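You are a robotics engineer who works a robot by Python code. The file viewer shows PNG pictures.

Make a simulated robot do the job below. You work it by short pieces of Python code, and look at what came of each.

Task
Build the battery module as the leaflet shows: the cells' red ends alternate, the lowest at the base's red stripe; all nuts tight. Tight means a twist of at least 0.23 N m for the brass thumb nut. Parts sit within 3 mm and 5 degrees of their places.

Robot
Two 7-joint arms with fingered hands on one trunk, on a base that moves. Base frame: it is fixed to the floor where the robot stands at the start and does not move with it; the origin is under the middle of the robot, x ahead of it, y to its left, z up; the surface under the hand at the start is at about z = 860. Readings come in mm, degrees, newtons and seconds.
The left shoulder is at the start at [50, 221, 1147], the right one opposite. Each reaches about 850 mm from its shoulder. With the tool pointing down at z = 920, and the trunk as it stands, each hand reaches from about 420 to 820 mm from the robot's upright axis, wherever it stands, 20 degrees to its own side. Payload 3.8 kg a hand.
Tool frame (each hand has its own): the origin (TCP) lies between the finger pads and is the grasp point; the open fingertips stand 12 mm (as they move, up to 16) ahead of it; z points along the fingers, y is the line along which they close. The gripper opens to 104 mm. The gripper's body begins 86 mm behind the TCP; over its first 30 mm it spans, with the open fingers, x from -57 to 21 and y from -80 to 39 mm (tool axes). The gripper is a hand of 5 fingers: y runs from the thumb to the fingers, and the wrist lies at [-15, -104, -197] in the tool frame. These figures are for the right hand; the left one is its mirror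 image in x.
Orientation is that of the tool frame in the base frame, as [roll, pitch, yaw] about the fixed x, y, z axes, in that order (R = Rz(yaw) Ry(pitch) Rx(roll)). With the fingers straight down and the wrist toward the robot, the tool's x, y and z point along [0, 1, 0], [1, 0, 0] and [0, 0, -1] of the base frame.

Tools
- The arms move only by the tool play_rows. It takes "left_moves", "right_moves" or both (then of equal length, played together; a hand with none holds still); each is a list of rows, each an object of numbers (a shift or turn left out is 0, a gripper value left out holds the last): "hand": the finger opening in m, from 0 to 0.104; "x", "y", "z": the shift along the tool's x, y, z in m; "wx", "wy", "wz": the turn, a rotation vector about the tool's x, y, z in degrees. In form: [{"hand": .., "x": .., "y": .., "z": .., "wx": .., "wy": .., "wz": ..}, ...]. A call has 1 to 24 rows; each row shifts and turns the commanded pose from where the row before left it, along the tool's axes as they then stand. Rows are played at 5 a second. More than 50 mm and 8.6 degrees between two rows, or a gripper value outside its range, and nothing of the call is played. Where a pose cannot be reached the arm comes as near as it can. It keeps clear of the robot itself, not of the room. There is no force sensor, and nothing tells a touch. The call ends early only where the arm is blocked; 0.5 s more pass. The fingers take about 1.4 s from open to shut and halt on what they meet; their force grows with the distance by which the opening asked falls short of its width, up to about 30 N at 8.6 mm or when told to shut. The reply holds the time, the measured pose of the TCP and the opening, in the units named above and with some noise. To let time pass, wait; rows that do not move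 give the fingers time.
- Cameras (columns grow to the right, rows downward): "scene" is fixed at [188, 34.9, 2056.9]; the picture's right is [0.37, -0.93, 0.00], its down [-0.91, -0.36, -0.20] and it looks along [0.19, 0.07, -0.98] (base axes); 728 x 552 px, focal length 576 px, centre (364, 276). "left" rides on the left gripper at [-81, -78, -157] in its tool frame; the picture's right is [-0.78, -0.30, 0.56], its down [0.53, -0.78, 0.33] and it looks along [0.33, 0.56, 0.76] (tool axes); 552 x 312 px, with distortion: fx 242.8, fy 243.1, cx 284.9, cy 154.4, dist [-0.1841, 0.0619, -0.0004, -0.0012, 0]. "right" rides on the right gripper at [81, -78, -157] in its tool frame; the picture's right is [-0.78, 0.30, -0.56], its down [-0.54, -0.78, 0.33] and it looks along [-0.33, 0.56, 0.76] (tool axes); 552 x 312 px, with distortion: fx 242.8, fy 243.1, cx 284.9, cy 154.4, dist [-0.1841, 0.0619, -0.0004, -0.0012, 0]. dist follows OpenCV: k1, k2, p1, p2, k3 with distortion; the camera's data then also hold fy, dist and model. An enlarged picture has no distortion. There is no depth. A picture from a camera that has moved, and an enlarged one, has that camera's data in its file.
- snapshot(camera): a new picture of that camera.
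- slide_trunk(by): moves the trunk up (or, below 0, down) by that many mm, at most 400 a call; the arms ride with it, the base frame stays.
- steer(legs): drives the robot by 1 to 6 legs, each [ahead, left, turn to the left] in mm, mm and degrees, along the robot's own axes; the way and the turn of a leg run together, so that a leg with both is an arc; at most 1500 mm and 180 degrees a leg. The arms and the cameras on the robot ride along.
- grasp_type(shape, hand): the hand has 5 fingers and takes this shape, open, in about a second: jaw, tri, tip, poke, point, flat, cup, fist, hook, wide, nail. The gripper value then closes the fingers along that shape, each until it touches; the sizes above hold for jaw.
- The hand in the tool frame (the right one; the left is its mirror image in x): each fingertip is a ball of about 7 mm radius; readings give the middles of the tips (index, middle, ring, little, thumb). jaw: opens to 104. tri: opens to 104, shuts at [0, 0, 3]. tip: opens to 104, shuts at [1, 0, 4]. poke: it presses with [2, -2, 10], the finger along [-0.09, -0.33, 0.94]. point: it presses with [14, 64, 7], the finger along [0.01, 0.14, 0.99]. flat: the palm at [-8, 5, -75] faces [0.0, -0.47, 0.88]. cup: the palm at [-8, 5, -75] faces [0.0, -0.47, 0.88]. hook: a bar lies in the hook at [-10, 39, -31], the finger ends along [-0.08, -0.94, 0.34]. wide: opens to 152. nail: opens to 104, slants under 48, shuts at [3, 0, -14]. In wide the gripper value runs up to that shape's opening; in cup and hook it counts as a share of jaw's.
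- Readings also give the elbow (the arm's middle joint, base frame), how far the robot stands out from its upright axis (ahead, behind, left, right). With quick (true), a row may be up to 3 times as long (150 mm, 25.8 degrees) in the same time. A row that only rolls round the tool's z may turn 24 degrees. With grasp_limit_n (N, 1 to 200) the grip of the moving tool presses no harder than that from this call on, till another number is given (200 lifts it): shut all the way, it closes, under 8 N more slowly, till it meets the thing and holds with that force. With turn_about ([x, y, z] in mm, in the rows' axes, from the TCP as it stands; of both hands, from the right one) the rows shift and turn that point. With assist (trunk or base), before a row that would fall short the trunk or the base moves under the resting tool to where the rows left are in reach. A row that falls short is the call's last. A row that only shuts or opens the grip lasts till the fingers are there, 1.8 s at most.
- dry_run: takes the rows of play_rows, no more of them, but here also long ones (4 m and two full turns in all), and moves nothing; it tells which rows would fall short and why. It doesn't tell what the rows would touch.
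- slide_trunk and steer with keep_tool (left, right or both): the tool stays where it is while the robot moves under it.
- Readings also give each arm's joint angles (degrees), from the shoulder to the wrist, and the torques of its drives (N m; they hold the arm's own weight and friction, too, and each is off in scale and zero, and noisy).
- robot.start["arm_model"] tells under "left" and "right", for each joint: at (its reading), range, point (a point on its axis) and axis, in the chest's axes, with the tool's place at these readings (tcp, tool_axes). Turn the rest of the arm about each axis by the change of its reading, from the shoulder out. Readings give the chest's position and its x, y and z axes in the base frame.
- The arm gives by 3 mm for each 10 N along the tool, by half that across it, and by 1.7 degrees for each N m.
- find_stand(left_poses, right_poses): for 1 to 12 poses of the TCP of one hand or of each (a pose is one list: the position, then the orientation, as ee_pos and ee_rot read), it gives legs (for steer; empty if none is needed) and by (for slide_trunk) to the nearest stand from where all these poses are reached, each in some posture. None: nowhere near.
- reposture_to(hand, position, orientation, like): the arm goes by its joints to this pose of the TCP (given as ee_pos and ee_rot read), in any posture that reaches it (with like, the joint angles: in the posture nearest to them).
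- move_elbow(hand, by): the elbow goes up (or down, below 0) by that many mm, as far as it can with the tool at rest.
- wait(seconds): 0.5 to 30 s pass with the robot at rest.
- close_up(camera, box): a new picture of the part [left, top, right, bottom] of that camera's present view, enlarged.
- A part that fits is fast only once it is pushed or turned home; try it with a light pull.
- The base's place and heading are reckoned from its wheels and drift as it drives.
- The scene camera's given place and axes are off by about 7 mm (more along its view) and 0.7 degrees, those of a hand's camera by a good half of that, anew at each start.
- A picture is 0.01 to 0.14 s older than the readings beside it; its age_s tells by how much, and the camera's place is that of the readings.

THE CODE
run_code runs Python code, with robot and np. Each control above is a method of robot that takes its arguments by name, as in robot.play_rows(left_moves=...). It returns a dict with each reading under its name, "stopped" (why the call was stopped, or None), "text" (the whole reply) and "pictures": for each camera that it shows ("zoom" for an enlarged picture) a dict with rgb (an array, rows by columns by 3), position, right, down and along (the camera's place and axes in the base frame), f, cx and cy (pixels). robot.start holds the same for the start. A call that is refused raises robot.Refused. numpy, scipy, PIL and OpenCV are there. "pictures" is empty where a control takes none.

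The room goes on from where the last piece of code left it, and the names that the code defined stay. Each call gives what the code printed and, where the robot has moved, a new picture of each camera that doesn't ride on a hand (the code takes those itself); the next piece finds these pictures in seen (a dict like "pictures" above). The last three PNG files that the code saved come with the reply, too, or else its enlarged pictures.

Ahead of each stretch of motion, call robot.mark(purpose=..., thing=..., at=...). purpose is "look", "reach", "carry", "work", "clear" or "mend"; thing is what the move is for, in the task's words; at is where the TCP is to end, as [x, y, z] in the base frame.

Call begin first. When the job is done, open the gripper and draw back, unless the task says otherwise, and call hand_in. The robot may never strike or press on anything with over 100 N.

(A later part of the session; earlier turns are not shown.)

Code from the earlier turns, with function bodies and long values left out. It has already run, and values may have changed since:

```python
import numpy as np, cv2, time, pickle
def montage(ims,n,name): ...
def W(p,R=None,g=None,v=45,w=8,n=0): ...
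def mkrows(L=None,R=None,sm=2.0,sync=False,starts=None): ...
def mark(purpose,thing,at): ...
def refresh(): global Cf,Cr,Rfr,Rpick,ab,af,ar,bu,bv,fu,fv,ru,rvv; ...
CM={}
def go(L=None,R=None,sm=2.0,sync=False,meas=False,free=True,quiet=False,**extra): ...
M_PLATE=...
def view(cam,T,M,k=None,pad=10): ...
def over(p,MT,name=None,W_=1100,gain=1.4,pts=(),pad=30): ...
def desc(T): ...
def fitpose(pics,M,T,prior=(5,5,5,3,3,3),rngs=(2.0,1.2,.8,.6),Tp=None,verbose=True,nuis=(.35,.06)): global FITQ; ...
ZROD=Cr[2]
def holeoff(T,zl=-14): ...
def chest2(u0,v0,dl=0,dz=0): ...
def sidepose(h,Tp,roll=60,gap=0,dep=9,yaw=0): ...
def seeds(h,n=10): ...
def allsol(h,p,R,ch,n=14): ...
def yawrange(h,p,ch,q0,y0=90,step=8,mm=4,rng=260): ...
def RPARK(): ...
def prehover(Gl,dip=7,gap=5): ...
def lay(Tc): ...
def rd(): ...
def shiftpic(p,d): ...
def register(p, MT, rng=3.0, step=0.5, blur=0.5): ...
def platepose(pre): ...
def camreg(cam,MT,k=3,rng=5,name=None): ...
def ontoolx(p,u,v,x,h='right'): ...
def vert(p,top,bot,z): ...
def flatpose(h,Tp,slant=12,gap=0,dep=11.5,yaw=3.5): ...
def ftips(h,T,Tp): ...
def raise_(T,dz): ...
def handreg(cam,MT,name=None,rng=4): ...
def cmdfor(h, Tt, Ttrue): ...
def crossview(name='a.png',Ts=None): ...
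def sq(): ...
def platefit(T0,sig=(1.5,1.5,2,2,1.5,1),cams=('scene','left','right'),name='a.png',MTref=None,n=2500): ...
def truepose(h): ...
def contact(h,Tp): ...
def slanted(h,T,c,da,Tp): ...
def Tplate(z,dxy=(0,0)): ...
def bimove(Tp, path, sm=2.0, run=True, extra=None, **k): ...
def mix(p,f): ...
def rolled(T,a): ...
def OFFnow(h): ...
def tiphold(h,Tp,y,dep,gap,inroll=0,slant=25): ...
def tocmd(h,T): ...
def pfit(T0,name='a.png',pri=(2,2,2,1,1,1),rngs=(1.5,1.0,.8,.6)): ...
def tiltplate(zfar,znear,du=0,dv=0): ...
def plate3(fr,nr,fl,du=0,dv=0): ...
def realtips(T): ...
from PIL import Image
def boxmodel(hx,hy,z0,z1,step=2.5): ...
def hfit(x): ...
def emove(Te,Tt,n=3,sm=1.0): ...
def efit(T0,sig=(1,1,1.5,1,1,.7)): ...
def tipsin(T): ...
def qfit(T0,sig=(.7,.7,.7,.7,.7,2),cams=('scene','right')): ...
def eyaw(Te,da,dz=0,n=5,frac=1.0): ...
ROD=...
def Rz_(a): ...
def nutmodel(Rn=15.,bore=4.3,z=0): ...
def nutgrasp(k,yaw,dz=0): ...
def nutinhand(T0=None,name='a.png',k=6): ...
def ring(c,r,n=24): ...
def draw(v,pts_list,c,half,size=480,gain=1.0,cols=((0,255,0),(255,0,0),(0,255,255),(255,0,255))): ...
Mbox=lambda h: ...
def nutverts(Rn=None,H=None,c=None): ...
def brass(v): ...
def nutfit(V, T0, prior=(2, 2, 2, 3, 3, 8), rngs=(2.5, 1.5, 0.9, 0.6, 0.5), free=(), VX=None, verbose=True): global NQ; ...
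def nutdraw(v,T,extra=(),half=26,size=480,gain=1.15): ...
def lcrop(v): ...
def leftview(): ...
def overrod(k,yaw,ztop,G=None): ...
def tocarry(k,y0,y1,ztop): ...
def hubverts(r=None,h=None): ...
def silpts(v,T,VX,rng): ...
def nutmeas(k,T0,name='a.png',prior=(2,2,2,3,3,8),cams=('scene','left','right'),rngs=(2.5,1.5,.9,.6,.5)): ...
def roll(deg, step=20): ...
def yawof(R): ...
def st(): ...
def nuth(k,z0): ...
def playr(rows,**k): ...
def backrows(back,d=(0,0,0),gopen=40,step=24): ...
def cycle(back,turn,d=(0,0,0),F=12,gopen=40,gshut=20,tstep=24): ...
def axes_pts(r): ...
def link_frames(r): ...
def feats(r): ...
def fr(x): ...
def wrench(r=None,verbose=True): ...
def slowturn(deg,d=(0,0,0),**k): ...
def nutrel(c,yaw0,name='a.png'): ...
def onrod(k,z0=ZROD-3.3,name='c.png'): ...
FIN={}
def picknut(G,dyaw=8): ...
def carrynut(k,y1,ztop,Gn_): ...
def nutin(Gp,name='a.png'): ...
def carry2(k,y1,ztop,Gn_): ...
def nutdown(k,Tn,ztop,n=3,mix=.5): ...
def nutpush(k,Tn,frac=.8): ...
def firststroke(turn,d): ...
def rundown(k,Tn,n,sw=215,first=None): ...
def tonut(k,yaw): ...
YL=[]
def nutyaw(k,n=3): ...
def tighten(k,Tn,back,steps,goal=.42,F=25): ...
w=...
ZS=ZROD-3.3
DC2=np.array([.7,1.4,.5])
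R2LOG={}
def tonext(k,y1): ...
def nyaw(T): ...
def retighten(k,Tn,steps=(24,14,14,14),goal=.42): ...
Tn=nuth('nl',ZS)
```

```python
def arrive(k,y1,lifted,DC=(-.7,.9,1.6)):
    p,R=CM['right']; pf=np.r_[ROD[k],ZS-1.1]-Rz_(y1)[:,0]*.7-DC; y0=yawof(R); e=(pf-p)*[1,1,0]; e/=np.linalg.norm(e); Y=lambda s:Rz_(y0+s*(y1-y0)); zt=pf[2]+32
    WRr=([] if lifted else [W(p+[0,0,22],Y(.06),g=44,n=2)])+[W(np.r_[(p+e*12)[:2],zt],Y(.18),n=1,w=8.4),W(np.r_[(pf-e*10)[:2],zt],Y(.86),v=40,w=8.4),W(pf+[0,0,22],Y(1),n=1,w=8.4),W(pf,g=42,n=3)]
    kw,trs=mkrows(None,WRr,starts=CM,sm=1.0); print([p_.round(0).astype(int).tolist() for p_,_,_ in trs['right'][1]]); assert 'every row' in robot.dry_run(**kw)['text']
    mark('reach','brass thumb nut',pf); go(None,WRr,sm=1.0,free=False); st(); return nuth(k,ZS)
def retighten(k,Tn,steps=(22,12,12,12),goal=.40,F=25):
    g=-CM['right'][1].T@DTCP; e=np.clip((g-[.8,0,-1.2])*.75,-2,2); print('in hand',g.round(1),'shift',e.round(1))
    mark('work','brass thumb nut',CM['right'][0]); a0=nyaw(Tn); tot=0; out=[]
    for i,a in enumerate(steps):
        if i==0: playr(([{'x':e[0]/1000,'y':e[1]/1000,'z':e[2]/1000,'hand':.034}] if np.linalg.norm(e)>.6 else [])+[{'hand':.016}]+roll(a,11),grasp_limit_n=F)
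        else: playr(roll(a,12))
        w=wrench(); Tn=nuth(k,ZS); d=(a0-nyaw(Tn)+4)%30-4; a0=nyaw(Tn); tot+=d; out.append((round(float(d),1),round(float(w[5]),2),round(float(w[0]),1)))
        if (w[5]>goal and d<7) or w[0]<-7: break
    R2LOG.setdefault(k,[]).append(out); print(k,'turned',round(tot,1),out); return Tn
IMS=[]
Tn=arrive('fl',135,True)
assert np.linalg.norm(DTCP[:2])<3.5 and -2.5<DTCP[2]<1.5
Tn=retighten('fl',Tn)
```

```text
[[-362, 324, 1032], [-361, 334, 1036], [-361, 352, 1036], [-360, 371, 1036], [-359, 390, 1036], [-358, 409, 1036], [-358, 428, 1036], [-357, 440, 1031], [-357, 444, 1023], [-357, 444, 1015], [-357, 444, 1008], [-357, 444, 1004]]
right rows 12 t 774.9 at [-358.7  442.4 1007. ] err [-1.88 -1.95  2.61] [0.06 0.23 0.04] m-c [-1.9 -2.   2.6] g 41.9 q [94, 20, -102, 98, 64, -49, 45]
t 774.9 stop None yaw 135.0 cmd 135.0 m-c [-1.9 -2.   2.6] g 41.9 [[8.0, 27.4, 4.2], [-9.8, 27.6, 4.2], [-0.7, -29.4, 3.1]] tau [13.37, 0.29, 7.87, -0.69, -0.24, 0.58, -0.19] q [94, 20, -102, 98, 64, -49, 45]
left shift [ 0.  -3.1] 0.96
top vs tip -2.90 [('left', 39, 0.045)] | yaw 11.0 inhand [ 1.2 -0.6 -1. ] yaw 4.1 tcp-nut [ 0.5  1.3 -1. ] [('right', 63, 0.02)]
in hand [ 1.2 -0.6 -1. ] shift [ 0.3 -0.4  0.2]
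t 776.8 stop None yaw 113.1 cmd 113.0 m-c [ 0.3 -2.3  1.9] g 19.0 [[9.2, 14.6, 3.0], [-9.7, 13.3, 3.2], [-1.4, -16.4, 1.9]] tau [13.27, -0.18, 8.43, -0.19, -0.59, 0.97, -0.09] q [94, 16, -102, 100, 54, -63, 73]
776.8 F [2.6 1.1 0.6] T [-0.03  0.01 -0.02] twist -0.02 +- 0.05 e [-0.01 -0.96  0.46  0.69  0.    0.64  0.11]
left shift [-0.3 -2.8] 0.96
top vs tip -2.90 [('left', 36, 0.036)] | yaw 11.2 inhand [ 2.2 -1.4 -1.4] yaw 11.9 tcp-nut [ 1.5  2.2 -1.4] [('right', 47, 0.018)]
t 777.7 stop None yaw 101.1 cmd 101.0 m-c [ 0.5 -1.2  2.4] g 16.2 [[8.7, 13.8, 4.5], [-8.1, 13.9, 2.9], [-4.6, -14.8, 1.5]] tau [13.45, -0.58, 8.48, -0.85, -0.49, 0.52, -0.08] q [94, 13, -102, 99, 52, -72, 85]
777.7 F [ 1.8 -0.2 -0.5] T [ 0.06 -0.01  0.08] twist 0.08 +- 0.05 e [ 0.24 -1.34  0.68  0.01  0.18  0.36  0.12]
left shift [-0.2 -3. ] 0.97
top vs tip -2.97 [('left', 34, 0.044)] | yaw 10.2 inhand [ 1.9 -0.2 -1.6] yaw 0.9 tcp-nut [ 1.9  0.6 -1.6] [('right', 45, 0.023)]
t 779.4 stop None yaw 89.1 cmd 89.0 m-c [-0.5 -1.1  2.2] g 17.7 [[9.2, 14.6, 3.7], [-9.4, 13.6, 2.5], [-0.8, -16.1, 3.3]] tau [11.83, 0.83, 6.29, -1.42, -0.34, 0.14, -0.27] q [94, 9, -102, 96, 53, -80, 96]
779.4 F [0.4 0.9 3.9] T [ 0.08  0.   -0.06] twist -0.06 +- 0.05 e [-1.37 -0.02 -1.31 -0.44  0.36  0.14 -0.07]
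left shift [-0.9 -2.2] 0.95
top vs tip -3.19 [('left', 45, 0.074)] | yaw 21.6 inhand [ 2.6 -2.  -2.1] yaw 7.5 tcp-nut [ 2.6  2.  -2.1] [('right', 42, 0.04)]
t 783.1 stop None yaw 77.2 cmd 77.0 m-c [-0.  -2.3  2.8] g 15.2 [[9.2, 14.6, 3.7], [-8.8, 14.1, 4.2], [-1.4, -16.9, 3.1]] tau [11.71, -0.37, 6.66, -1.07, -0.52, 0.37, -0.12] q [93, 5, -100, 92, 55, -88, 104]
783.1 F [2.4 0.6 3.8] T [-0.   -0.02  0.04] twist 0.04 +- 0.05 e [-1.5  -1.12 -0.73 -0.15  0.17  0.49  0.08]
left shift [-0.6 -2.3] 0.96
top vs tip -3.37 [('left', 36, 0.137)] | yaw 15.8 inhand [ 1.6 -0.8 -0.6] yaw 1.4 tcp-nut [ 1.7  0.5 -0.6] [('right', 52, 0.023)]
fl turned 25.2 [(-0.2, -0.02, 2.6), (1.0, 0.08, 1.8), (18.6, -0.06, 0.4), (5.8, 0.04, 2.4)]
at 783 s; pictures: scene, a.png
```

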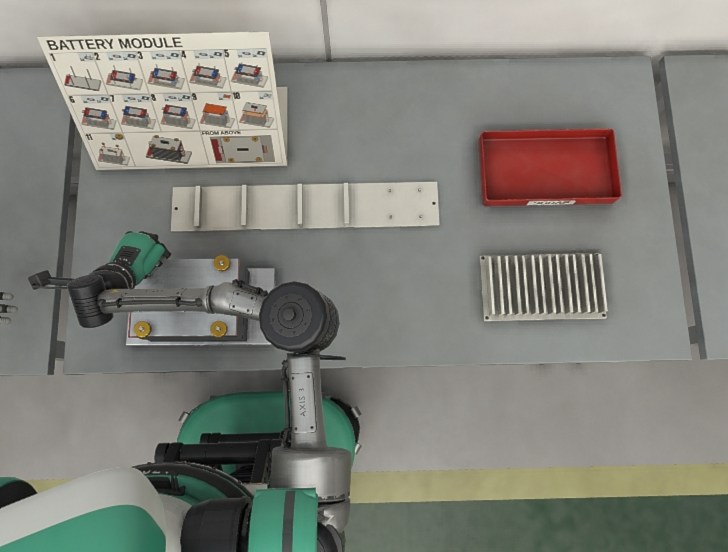

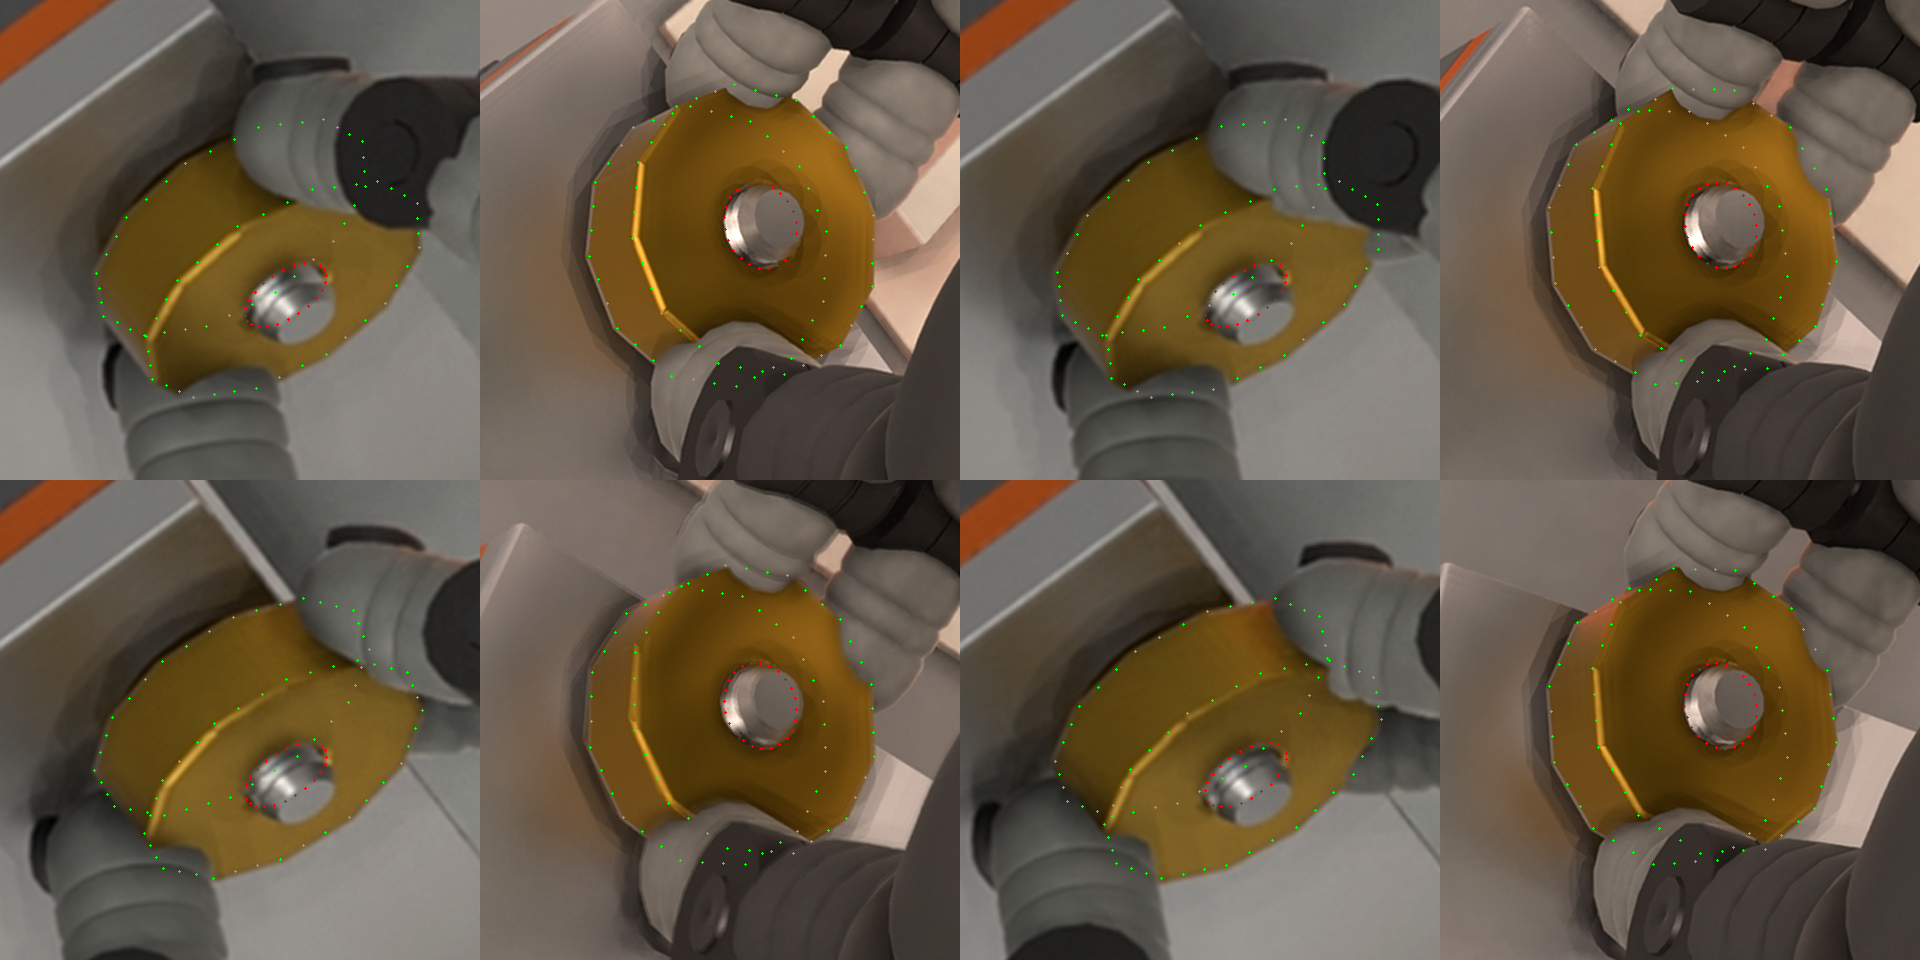

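```python
import inspect
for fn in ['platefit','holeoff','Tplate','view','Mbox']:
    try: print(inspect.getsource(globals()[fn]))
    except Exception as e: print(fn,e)
s=robot.snapshot(camera='scene')['pictures']['scene']; Image.fromarray(s['rgb']).save('s.png')
r=robot.snapshot(camera='right')['pictures']['right']; l=robot.snapshot(camera='left')['pictures']['left']
Image.fromarray(np.vstack([r['rgb'],l['rgb']])).resize((1104,1248),Image.LANCZOS).save('h.png')
st(); wrench()
```

```text
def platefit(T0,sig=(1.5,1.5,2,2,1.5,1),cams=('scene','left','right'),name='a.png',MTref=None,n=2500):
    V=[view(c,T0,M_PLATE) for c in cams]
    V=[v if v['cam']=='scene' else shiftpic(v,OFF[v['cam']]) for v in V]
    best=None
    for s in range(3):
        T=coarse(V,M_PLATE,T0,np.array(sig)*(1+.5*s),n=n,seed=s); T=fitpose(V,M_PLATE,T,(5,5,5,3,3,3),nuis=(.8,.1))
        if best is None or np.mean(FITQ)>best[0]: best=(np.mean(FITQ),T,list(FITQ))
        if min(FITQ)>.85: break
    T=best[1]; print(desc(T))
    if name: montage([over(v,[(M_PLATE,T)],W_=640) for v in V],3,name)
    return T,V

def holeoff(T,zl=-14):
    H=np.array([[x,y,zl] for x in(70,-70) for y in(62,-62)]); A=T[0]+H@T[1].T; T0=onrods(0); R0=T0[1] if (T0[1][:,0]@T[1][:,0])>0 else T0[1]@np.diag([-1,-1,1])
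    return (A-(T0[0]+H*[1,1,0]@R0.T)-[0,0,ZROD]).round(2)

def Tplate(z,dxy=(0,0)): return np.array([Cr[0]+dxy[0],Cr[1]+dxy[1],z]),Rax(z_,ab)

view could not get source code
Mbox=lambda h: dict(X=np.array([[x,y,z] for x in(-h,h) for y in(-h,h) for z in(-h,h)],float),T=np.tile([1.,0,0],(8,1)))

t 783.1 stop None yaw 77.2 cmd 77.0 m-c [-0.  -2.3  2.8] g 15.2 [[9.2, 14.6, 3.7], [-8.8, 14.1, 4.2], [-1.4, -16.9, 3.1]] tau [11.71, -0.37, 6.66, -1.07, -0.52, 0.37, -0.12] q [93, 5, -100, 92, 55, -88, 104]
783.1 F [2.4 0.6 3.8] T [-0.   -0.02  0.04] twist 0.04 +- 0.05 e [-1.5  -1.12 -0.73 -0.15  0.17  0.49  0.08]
at 783 s; pictures: s.png, h.png
```

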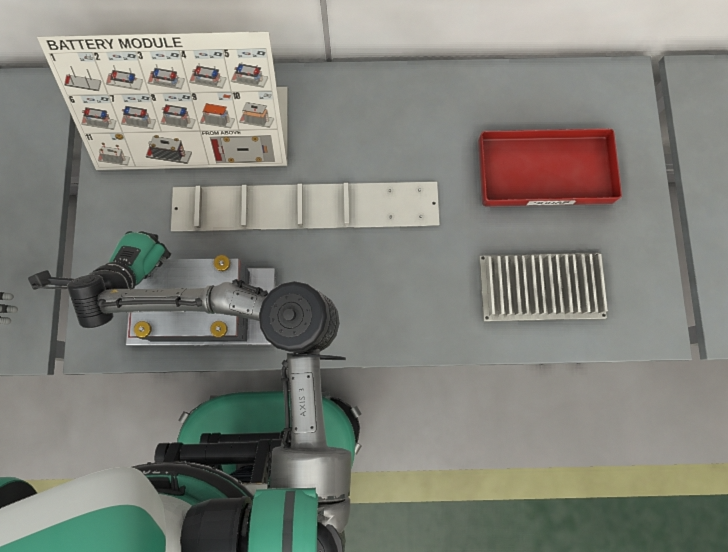

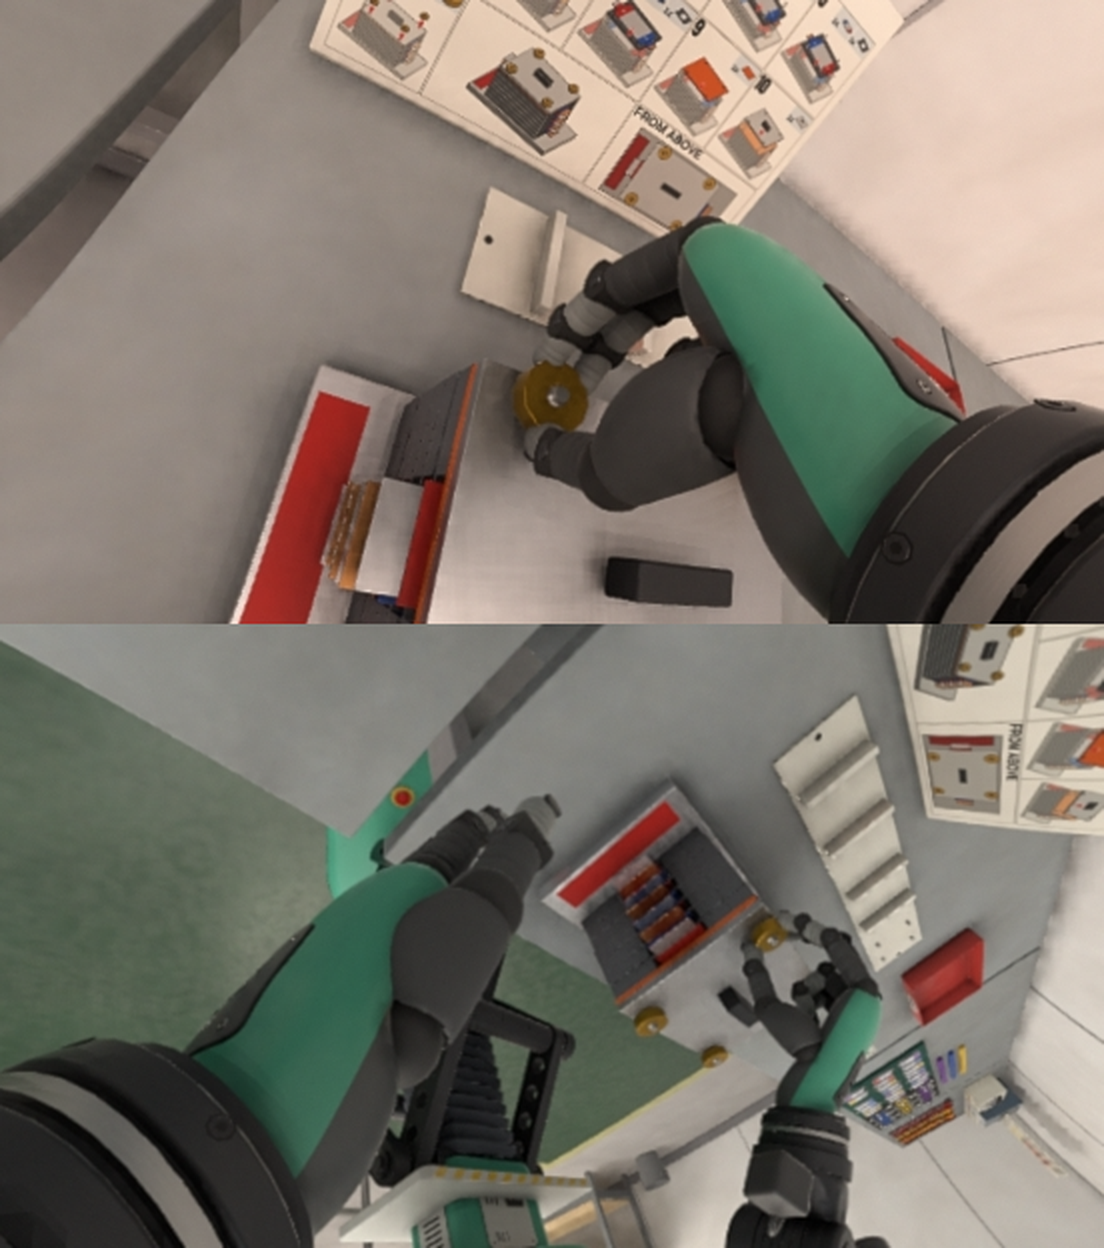

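```python
a=robot.close_up(camera='left',box=[290,70,430,210])['pictures']['zoom']; Image.fromarray(a['rgb']).resize((900,900),Image.LANCZOS).save('a.png')
c=robot.close_up(camera='right',box=[190,150,330,260])['pictures']['zoom']; Image.fromarray(c['rgb']).resize((980,770),Image.LANCZOS).save('b.png')
Image.fromarray(np.vstack(IMS[-4:])).save('c.png')
print(a['rgb'].shape, c['rgb'].shape)
```

```text
(315, 552, 3) (315, 552, 3)
at 783 s; pictures: a.png, b.png, c.png
```

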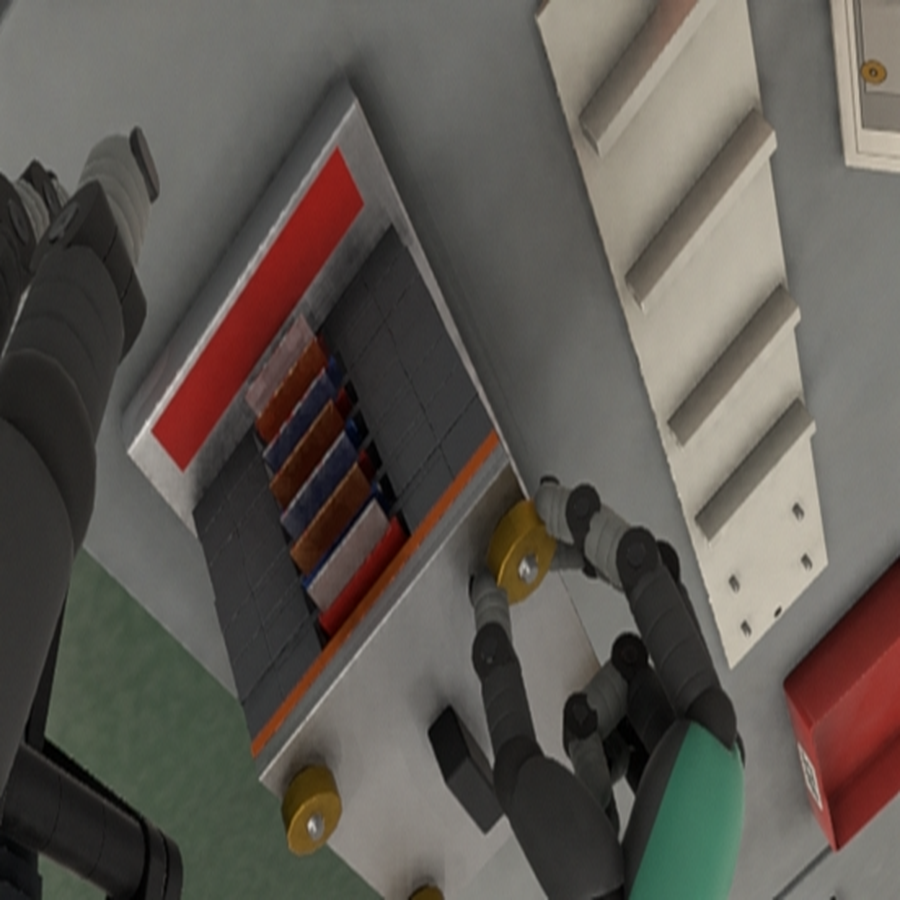

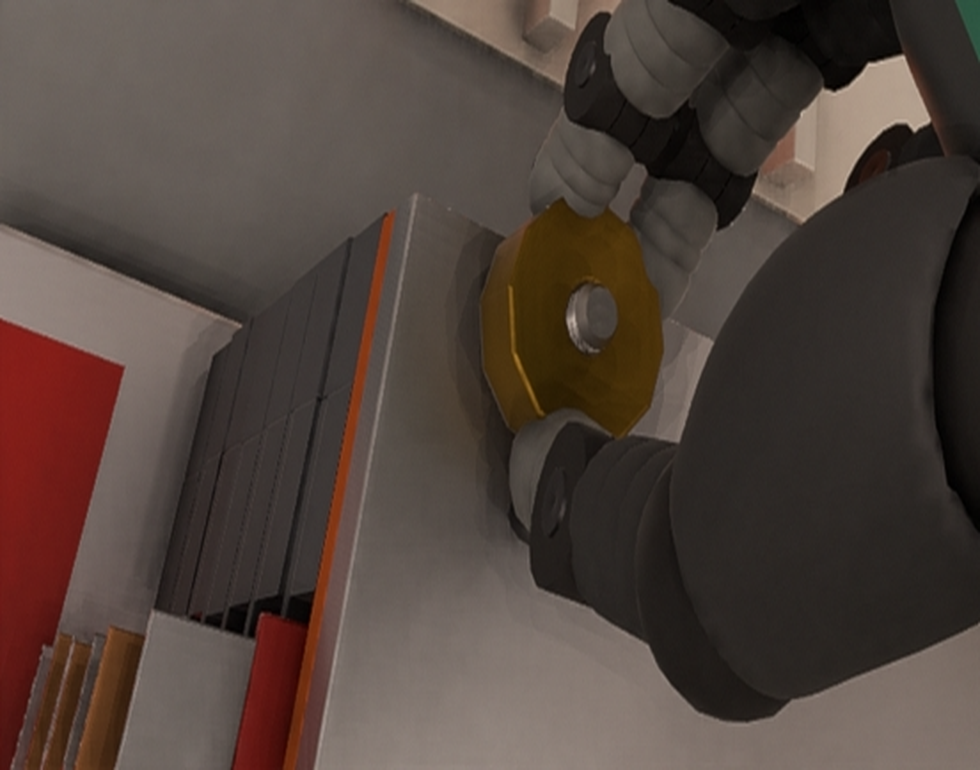

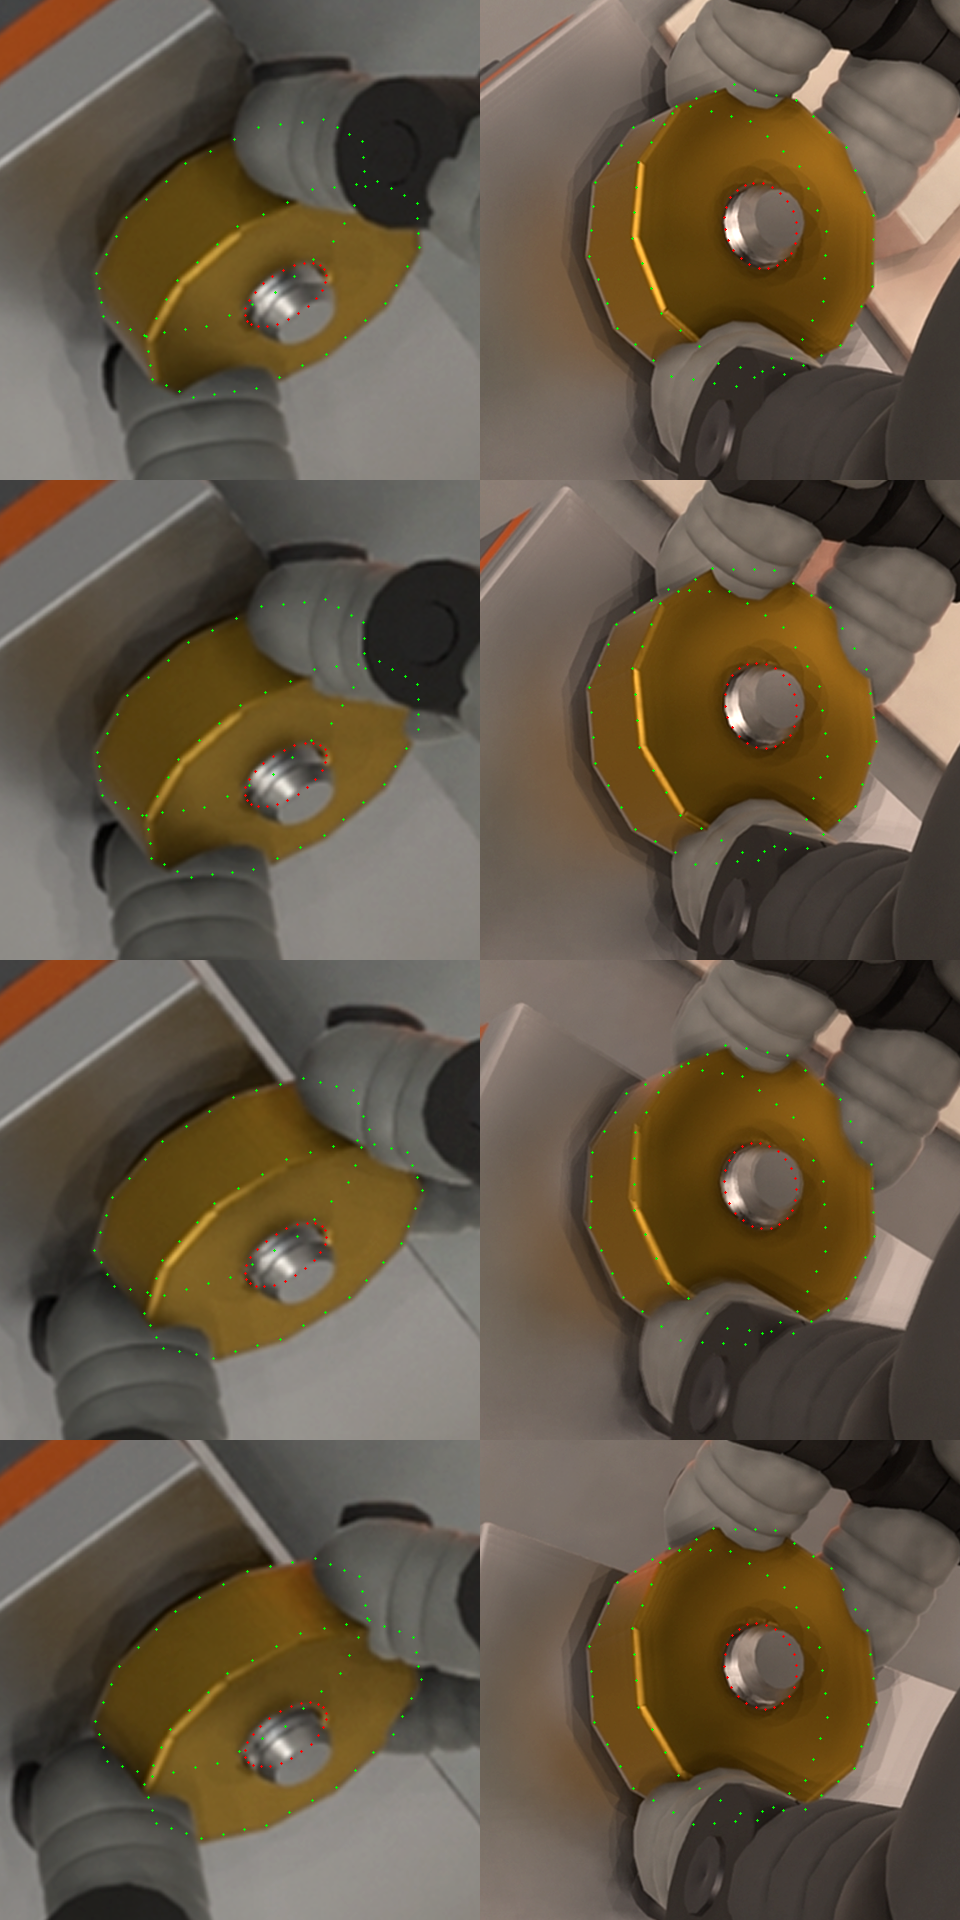

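```python
T,V=platefit(Tplate(993),cams=('scene','left','right'),name='a.png'); print(holeoff(T,-7.5))
T2,V=platefit(Tplate(993),cams=('scene',),name='b.png'); print(holeoff(T2,-7.5))
for k in ('fr','nl','nr'): nutyaw(k)
print(YL)
```

```text
fit [('scene', 124, 'in 0.78'), ('left', 214, 'in 0.53'), ('right', 52, 'in 0.71')] sd [0.21 0.08 0.42 0.1  0.11 0.05] dk [[-0.12, 0.44, 0.16, -0.05, 0.09, -0.3], [-0.68, -0.33, -0.01, 0.03, -0.01, -0.07]]
fit [('scene', 124, 'in 0.78'), ('left', 214, 'in 0.52'), ('right', 52, 'in 0.73')] sd [0.2  0.08 0.43 0.1  0.11 0.04] dk [[-0.05, 0.45, 0.21, -0.06, 0.1, -0.3], [-0.39, -1.06, -0.61, 0.01, -0.01, -0.07]]
fit [('scene', 123, 'in 0.56'), ('left', 214, 'in 0.50'), ('right', 52, 'in 0.83')] sd [0.2  0.1  0.48 0.11 0.11 0.06] dk [[0.61, 0.54, -1.05, -0.17, 0.09, -0.1], [-1.06, -0.95, -0.63, 0.04, -0.02, -0.12]]
p [-293.18  380.79  992.62] rpy [-0.11  1.17 -1.29]
[[ -3.96   0.17 -26.84]
 [ -3.38   0.16 -26.6 ]
 [ -3.94  -0.48 -23.98]
 [ -3.36  -0.5  -23.74]]
fit [('scene', 123, 'in 0.80')] sd [0.33 0.18 1.11 0.47 0.61 0.1 ] dk []
fit [('scene', 125, 'in 0.79')] sd [0.4  0.22 1.47 0.6  0.71 0.12] dk []
fit [('scene', 125, 'in 0.74')] sd [0.36 0.22 1.29 0.41 0.63 0.11] dk []
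p [-292.06  381.56  986.98] rpy [ 1.59 -0.61 -1.41]
[[ -2.47   0.97 -28.47]
 [ -2.13   1.01 -31.9 ]
 [ -2.47   0.63 -29.96]
 [ -2.13   0.67 -33.39]]
fr 783.1 [17.1  17.09 17.05] [('scene', 67, 0.032)]
nl 783.1 [2.38 2.69 2.51] [('scene', 65, 0.136)]
nr 783.1 [0.14 0.1  0.18] [('scene', 60, 0.092)]
[(599.6, 'fr', 13.0), (599.6, 'nl', 9.37), (613.8, 'nl', 9.4), (657.6, 'nl', 9.75), (657.6, 'fr', 13.27), (678.0, 'fr', 13.11), (678.0, 'nl', 9.69), (678.0, 'fl', 10.41), (749.3, 'fr', 13.32), (749.3, 'nl', 9.65), (749.3, 'fl', 10.64), (761.7, 'nl', 9.54), (761.7, 'fl', 10.72), (761.7, 'nr', 27.1), (772.1, 'fr', 16.75), (772.1, 'fl', 10.54), (783.1, 'fr', 17.08), (783.1, 'nl', 2.52), (783.1, 'nr', 0.14)]
at 783 s; pictures: a.png, b.png
```

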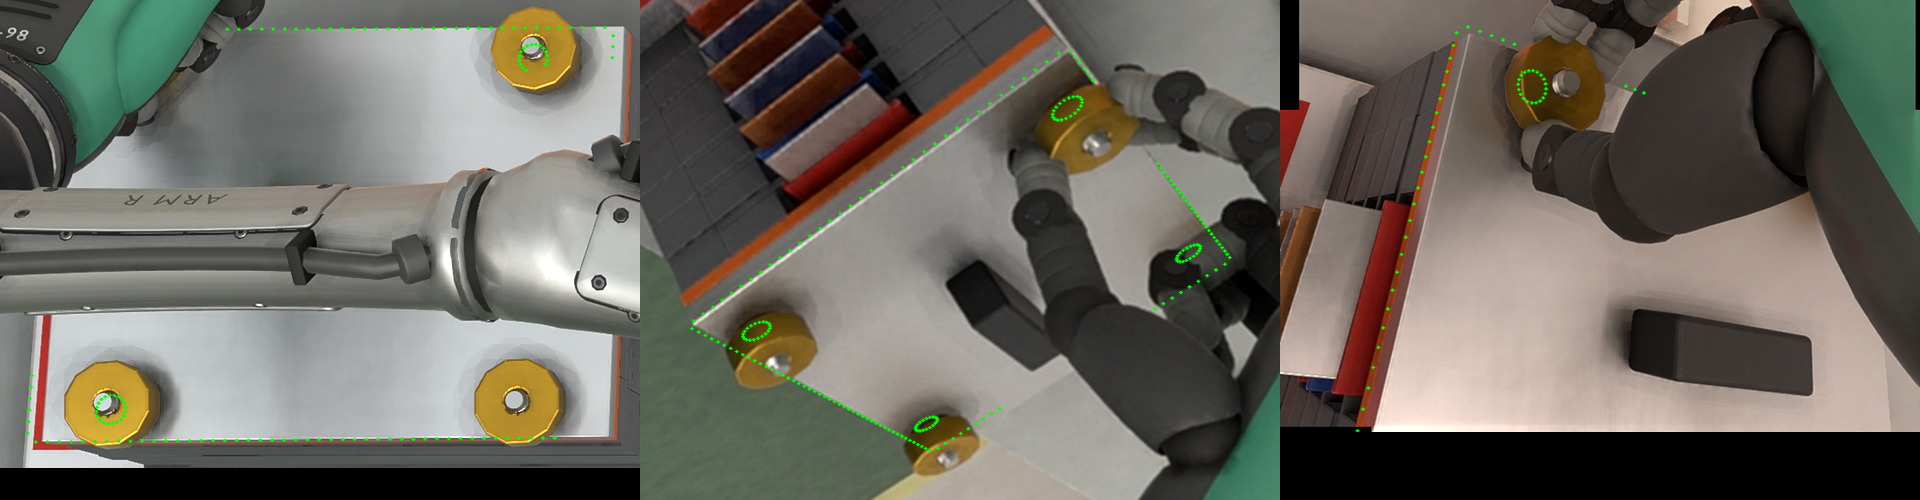

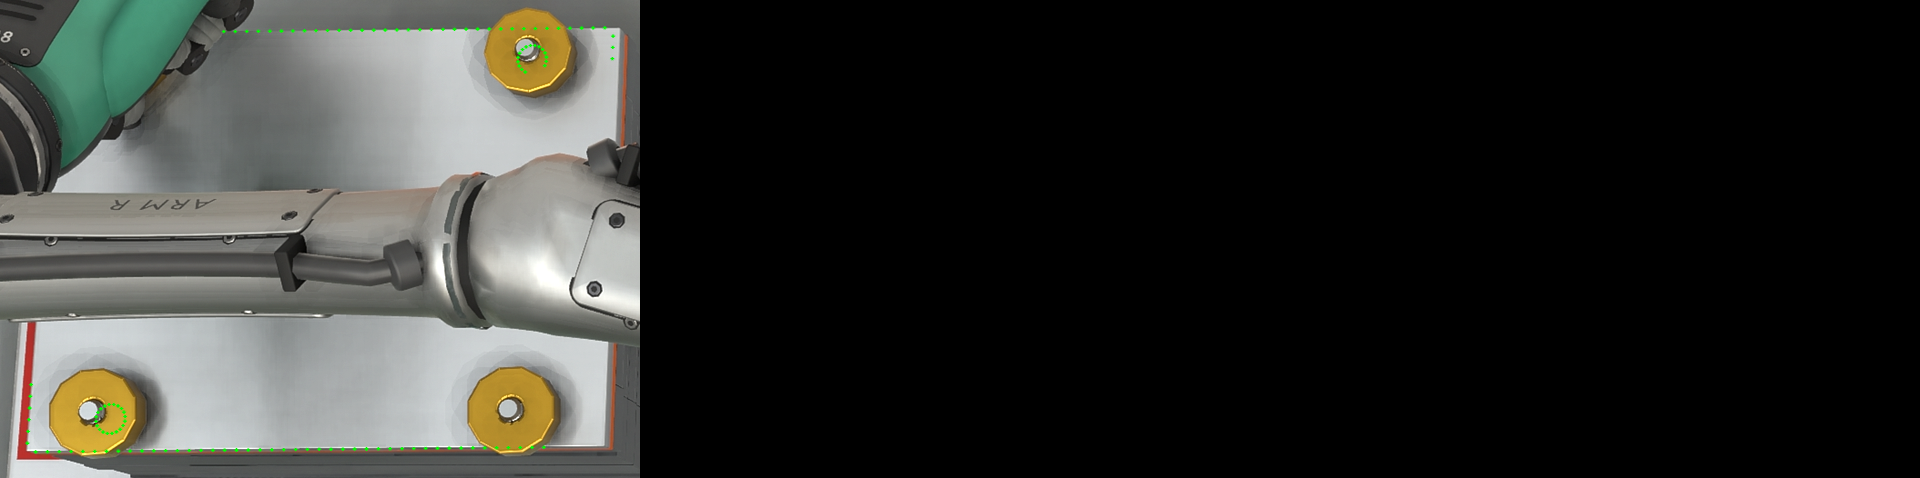

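```python
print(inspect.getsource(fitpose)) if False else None
T0=Tplate(993.0)
V=[view('scene',T0,M_PLATE)]
for pr in [(3,3,.05,.01,.01,2)]:
    T=fitpose(V,M_PLATE,T0,pr,nuis=(.8,.1)); print(desc(T)); print(holeoff(T,-7.5))
montage([over(v,[(M_PLATE,T)],W_=1400) for v in V],1,'a.png')
print(Cr,ab, M_PLATE['X'].min(0),M_PLATE['X'].max(0))
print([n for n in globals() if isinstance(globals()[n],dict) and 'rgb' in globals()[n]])
```

```text
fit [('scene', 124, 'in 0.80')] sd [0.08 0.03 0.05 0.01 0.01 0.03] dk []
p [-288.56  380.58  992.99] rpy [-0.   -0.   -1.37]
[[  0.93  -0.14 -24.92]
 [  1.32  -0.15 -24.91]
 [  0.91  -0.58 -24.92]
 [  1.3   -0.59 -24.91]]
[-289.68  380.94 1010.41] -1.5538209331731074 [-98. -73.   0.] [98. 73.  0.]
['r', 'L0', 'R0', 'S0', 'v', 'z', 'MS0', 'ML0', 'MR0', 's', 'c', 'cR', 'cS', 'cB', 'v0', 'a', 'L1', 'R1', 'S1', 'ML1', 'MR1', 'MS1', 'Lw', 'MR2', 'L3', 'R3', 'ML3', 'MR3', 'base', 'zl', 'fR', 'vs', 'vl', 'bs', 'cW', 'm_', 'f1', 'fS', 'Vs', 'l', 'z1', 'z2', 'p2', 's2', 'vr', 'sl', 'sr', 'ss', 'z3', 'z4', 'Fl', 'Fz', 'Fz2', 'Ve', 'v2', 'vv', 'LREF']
at 783 s; pictures: a.png
```

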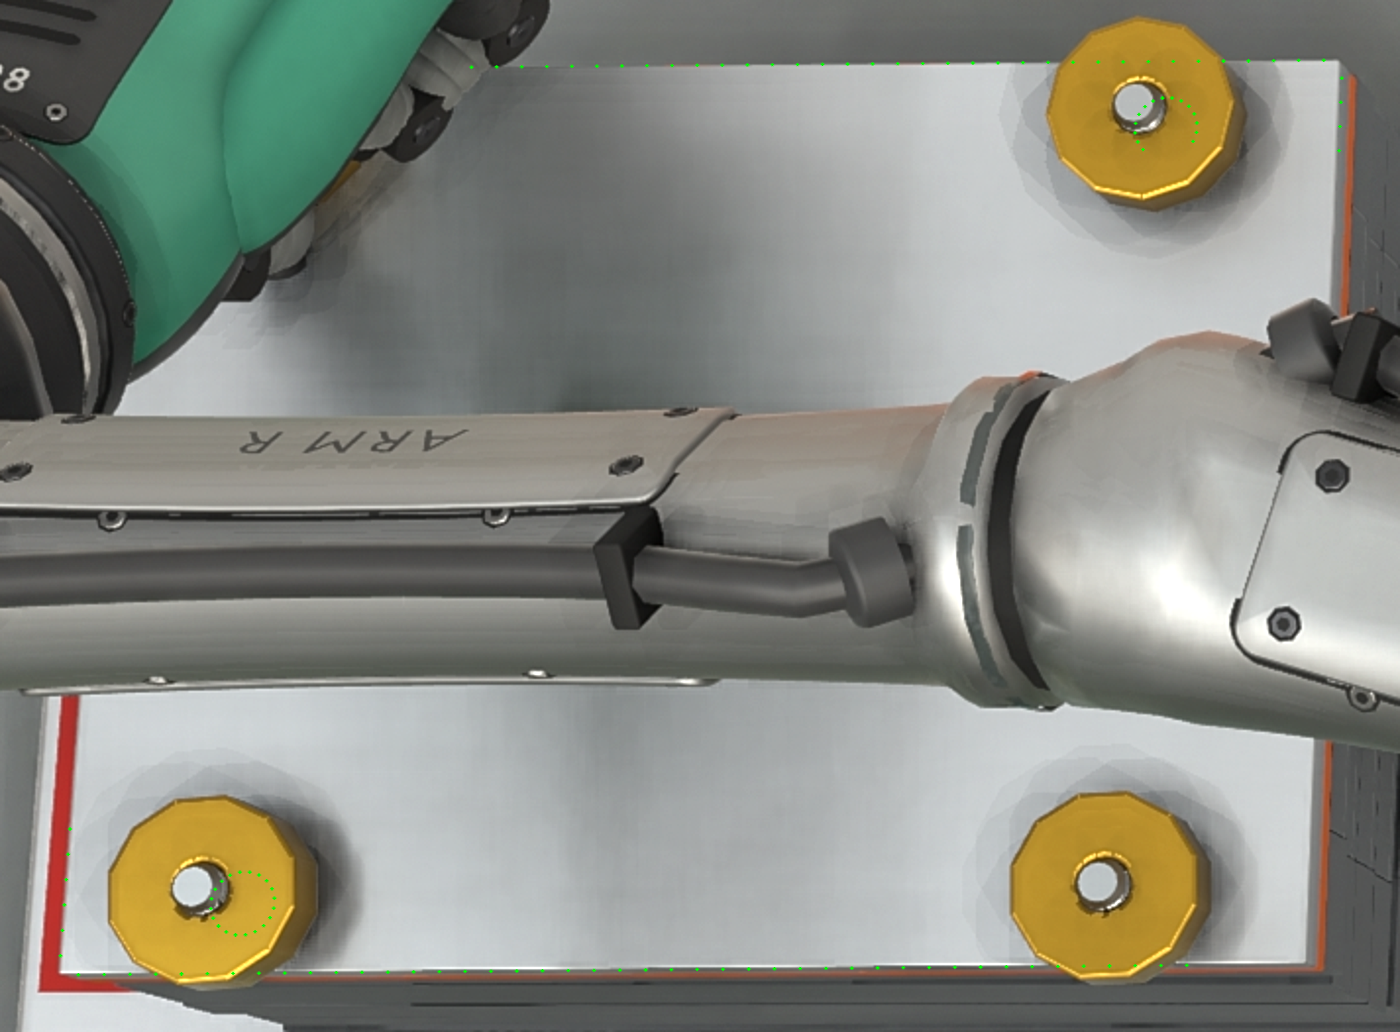

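```python
Tn=nuth('fl',ZS)
mark('work','brass thumb nut',CM['right'][0])
playr(backrows(75,(0,0,0),gopen=42)); w0=wrench(); Tn=nuth('fl',ZS)
for k in ('fr','nl','nr'): nutyaw(k,2)
```

```text
left shift [-0.6 -2.3] 0.96
top vs tip -3.37 [('left', 36, 0.145)] | yaw 15.6 inhand [ 1.6 -0.8 -0.6] yaw 1.5 tcp-nut [ 1.7  0.5 -0.6] [('right', 53, 0.025)]
t 786.0 stop None yaw 152.2 cmd 152.0 m-c [-2.1 -2.3  1.4] g 42.1 [[8.9, 28.9, 3.7], [-9.0, 28.5, 3.2], [0.2, -29.0, 2.7]] tau [12.71, 1.23, 7.91, -0.71, -0.01, 0.82, -0.24] q [94, 21, -102, 94, 82, -43, 15]
786.0 F [ 0.2 -0.1  1. ] T [-0.03  0.04 -0.06] twist -0.06 +- 0.05 e [-1.12  0.49 -0.39  0.17  0.08 -0.05 -0.04]
left shift [-0.4 -2.5] 0.94
top vs tip -3.25 [('left', 24, 0.19)] | yaw 13.7 inhand [ 2.3 -0.3 -2.1] yaw 18.5 tcp-nut [ 0.8  2.2 -2.1] [('right', 65, 0.018)]
fr 786.0 [17.39 17.64] [('scene', 20, 0.024)]
nl 786.0 [2.92 3.2 ] [('scene', 67, 0.147)]
nr 786.0 [0.28 0.25] [('scene', 61, 0.089)]
at 786 s; pictures: scene, a.png
```

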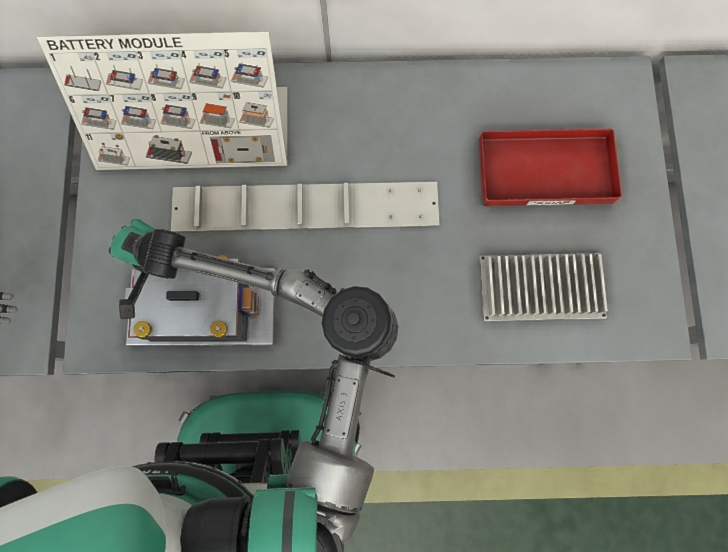

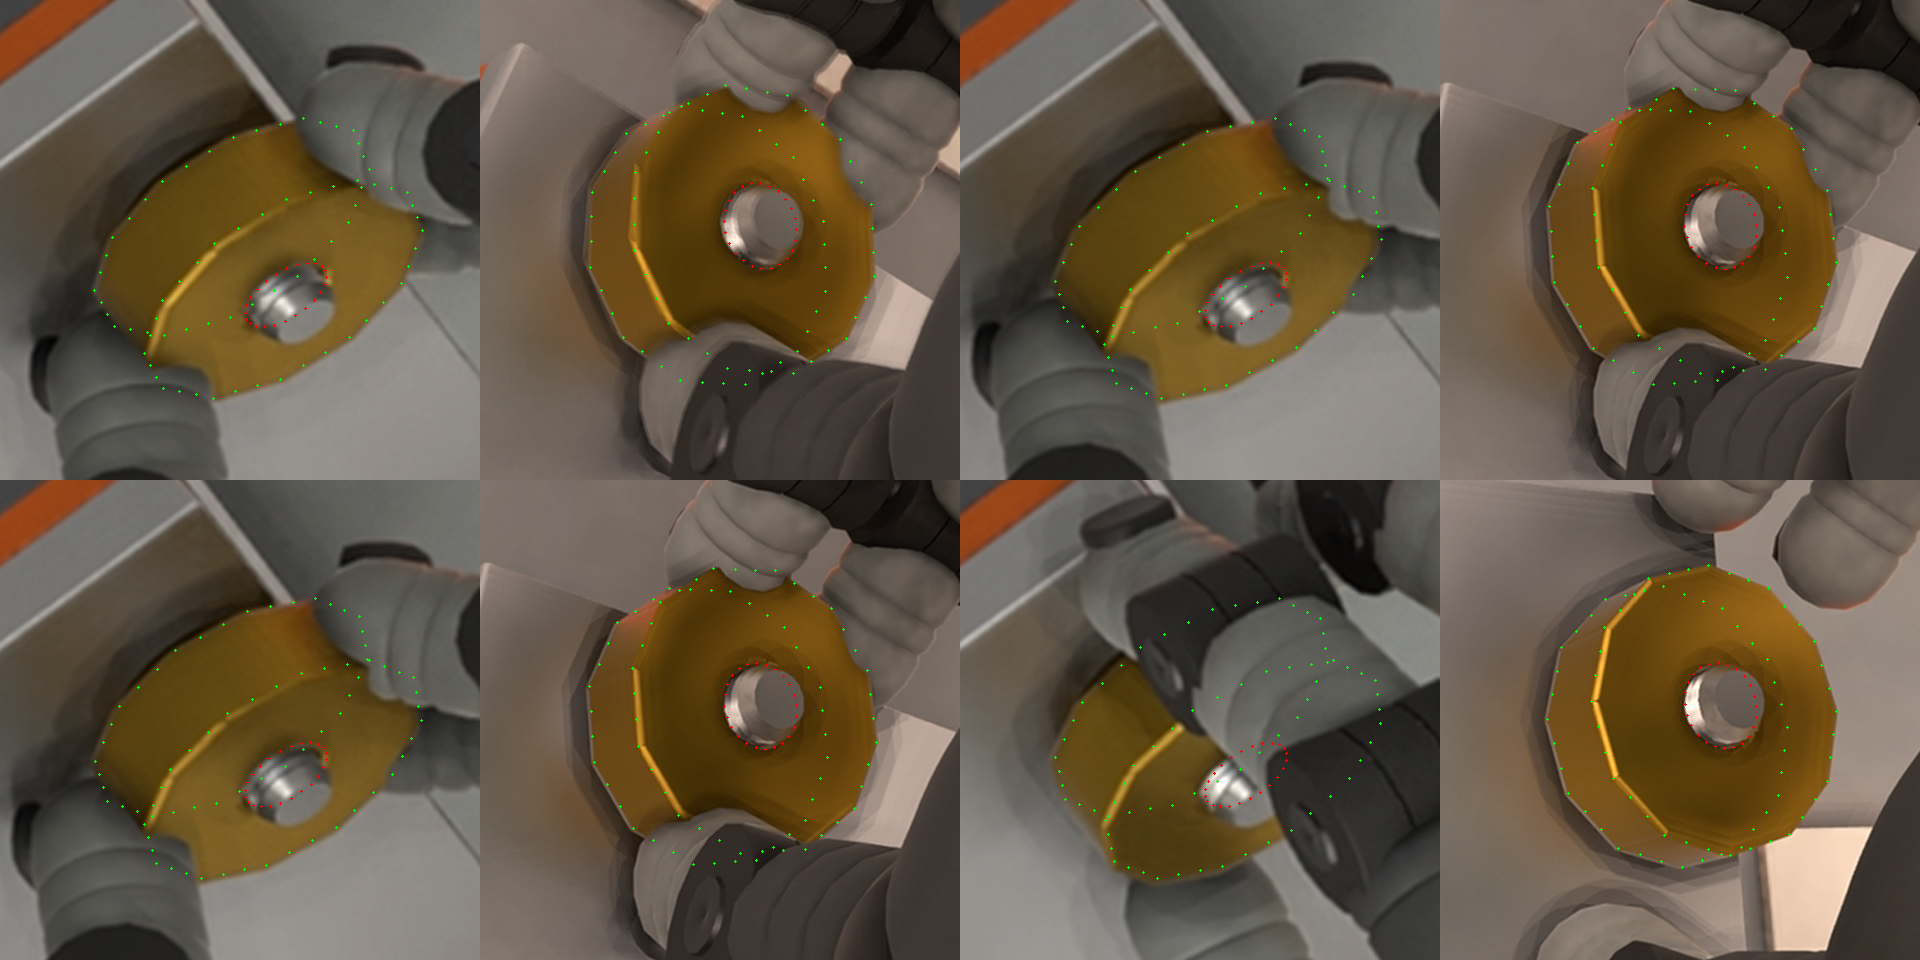

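```python
Tn=retighten('fl',Tn,steps=(24,14,14),goal=.40)
```

```text
in hand [ 2.3 -0.3 -2.1] shift [ 1.1 -0.2 -0.7]
t 788.0 stop None yaw 128.0 cmd 128.0 m-c [ 0.1 -3.1  1.6] g 18.1 [[9.0, 14.0, 3.5], [-9.7, 13.1, 2.1], [-0.6, -13.8, 0.9]] tau [12.99, 2.21, 7.27, -2.17, -0.62, 0.28, -0.22] q [97, 19, -104, 100, 62, -52, 56]
788.0 F [-1.7  1.2  1.8] T [0.01 0.05 0.03] twist 0.03 +- 0.05 e [-0.38  1.29 -0.83 -1.05 -0.18 -0.26 -0.02]
left shift [-0.5 -2.5] 0.96
top vs tip -3.46 [('left', 21, 0.129)] | yaw 7.5 inhand [-0.2  1.2 -1.4] yaw 0.5 tcp-nut [ 0.6 -1.1 -1.4] [('right', 36, 0.016)]
t 789.2 stop None yaw 113.9 cmd 114.0 m-c [ 0.1 -0.5  1.1] g 16.8 [[9.1, 15.1, 4.5], [-8.6, 14.1, 3.8], [-1.2, -16.9, 2.0]] tau [11.73, -0.05, 7.0, -0.78, -0.08, 0.42, -0.27] q [97, 16, -104, 101, 56, -62, 73]
789.2 F [ 0.9 -0.7  2.6] T [ 0.06  0.02 -0.08] twist -0.08 +- 0.05 e [-1.55 -0.96 -0.95  0.31  0.51  0.09 -0.07]
left shift [-0.8 -1.6] 0.94
top vs tip -3.08 [('left', 39, 0.116)] | yaw 4.1 inhand [ 2.5  0.1 -0.7] yaw 19.8 tcp-nut [ 2.4  0.9 -0.7] [('right', 43, 0.011)]
t 790.4 stop None yaw 99.9 cmd 100.0 m-c [ 1.1 -1.1  1.7] g 15.2 [[9.1, 15.1, 4.5], [-9.0, 13.4, 2.7], [-1.6, -15.4, 2.7]] tau [12.84, -0.21, 7.58, -0.53, -0.36, 0.22, -0.22] q [97, 12, -104, 99, 54, -71, 88]
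790.4 F [ 0.6 -1.5  0.4] T [-0.   -0.03 -0.01] twist -0.01 +- 0.05 e [-0.35 -1.19 -0.15  0.64  0.31  0.1  -0.02]
left shift [-1.3 -1. ] 0.97
top vs tip -3.32 [('left', 40, 0.094)] | yaw 25.0 inhand [ 2.4 -0.  -1.3] yaw 15.0 tcp-nut [ 2.4  0.4 -1.3] [('right', 42, 0.015)]
fl turned 18.7 [(6.1, 0.03, -1.7), (3.4, -0.08, 0.9), (9.1, -0.01, 0.6)]
at 790 s; pictures: scene, a.png
```

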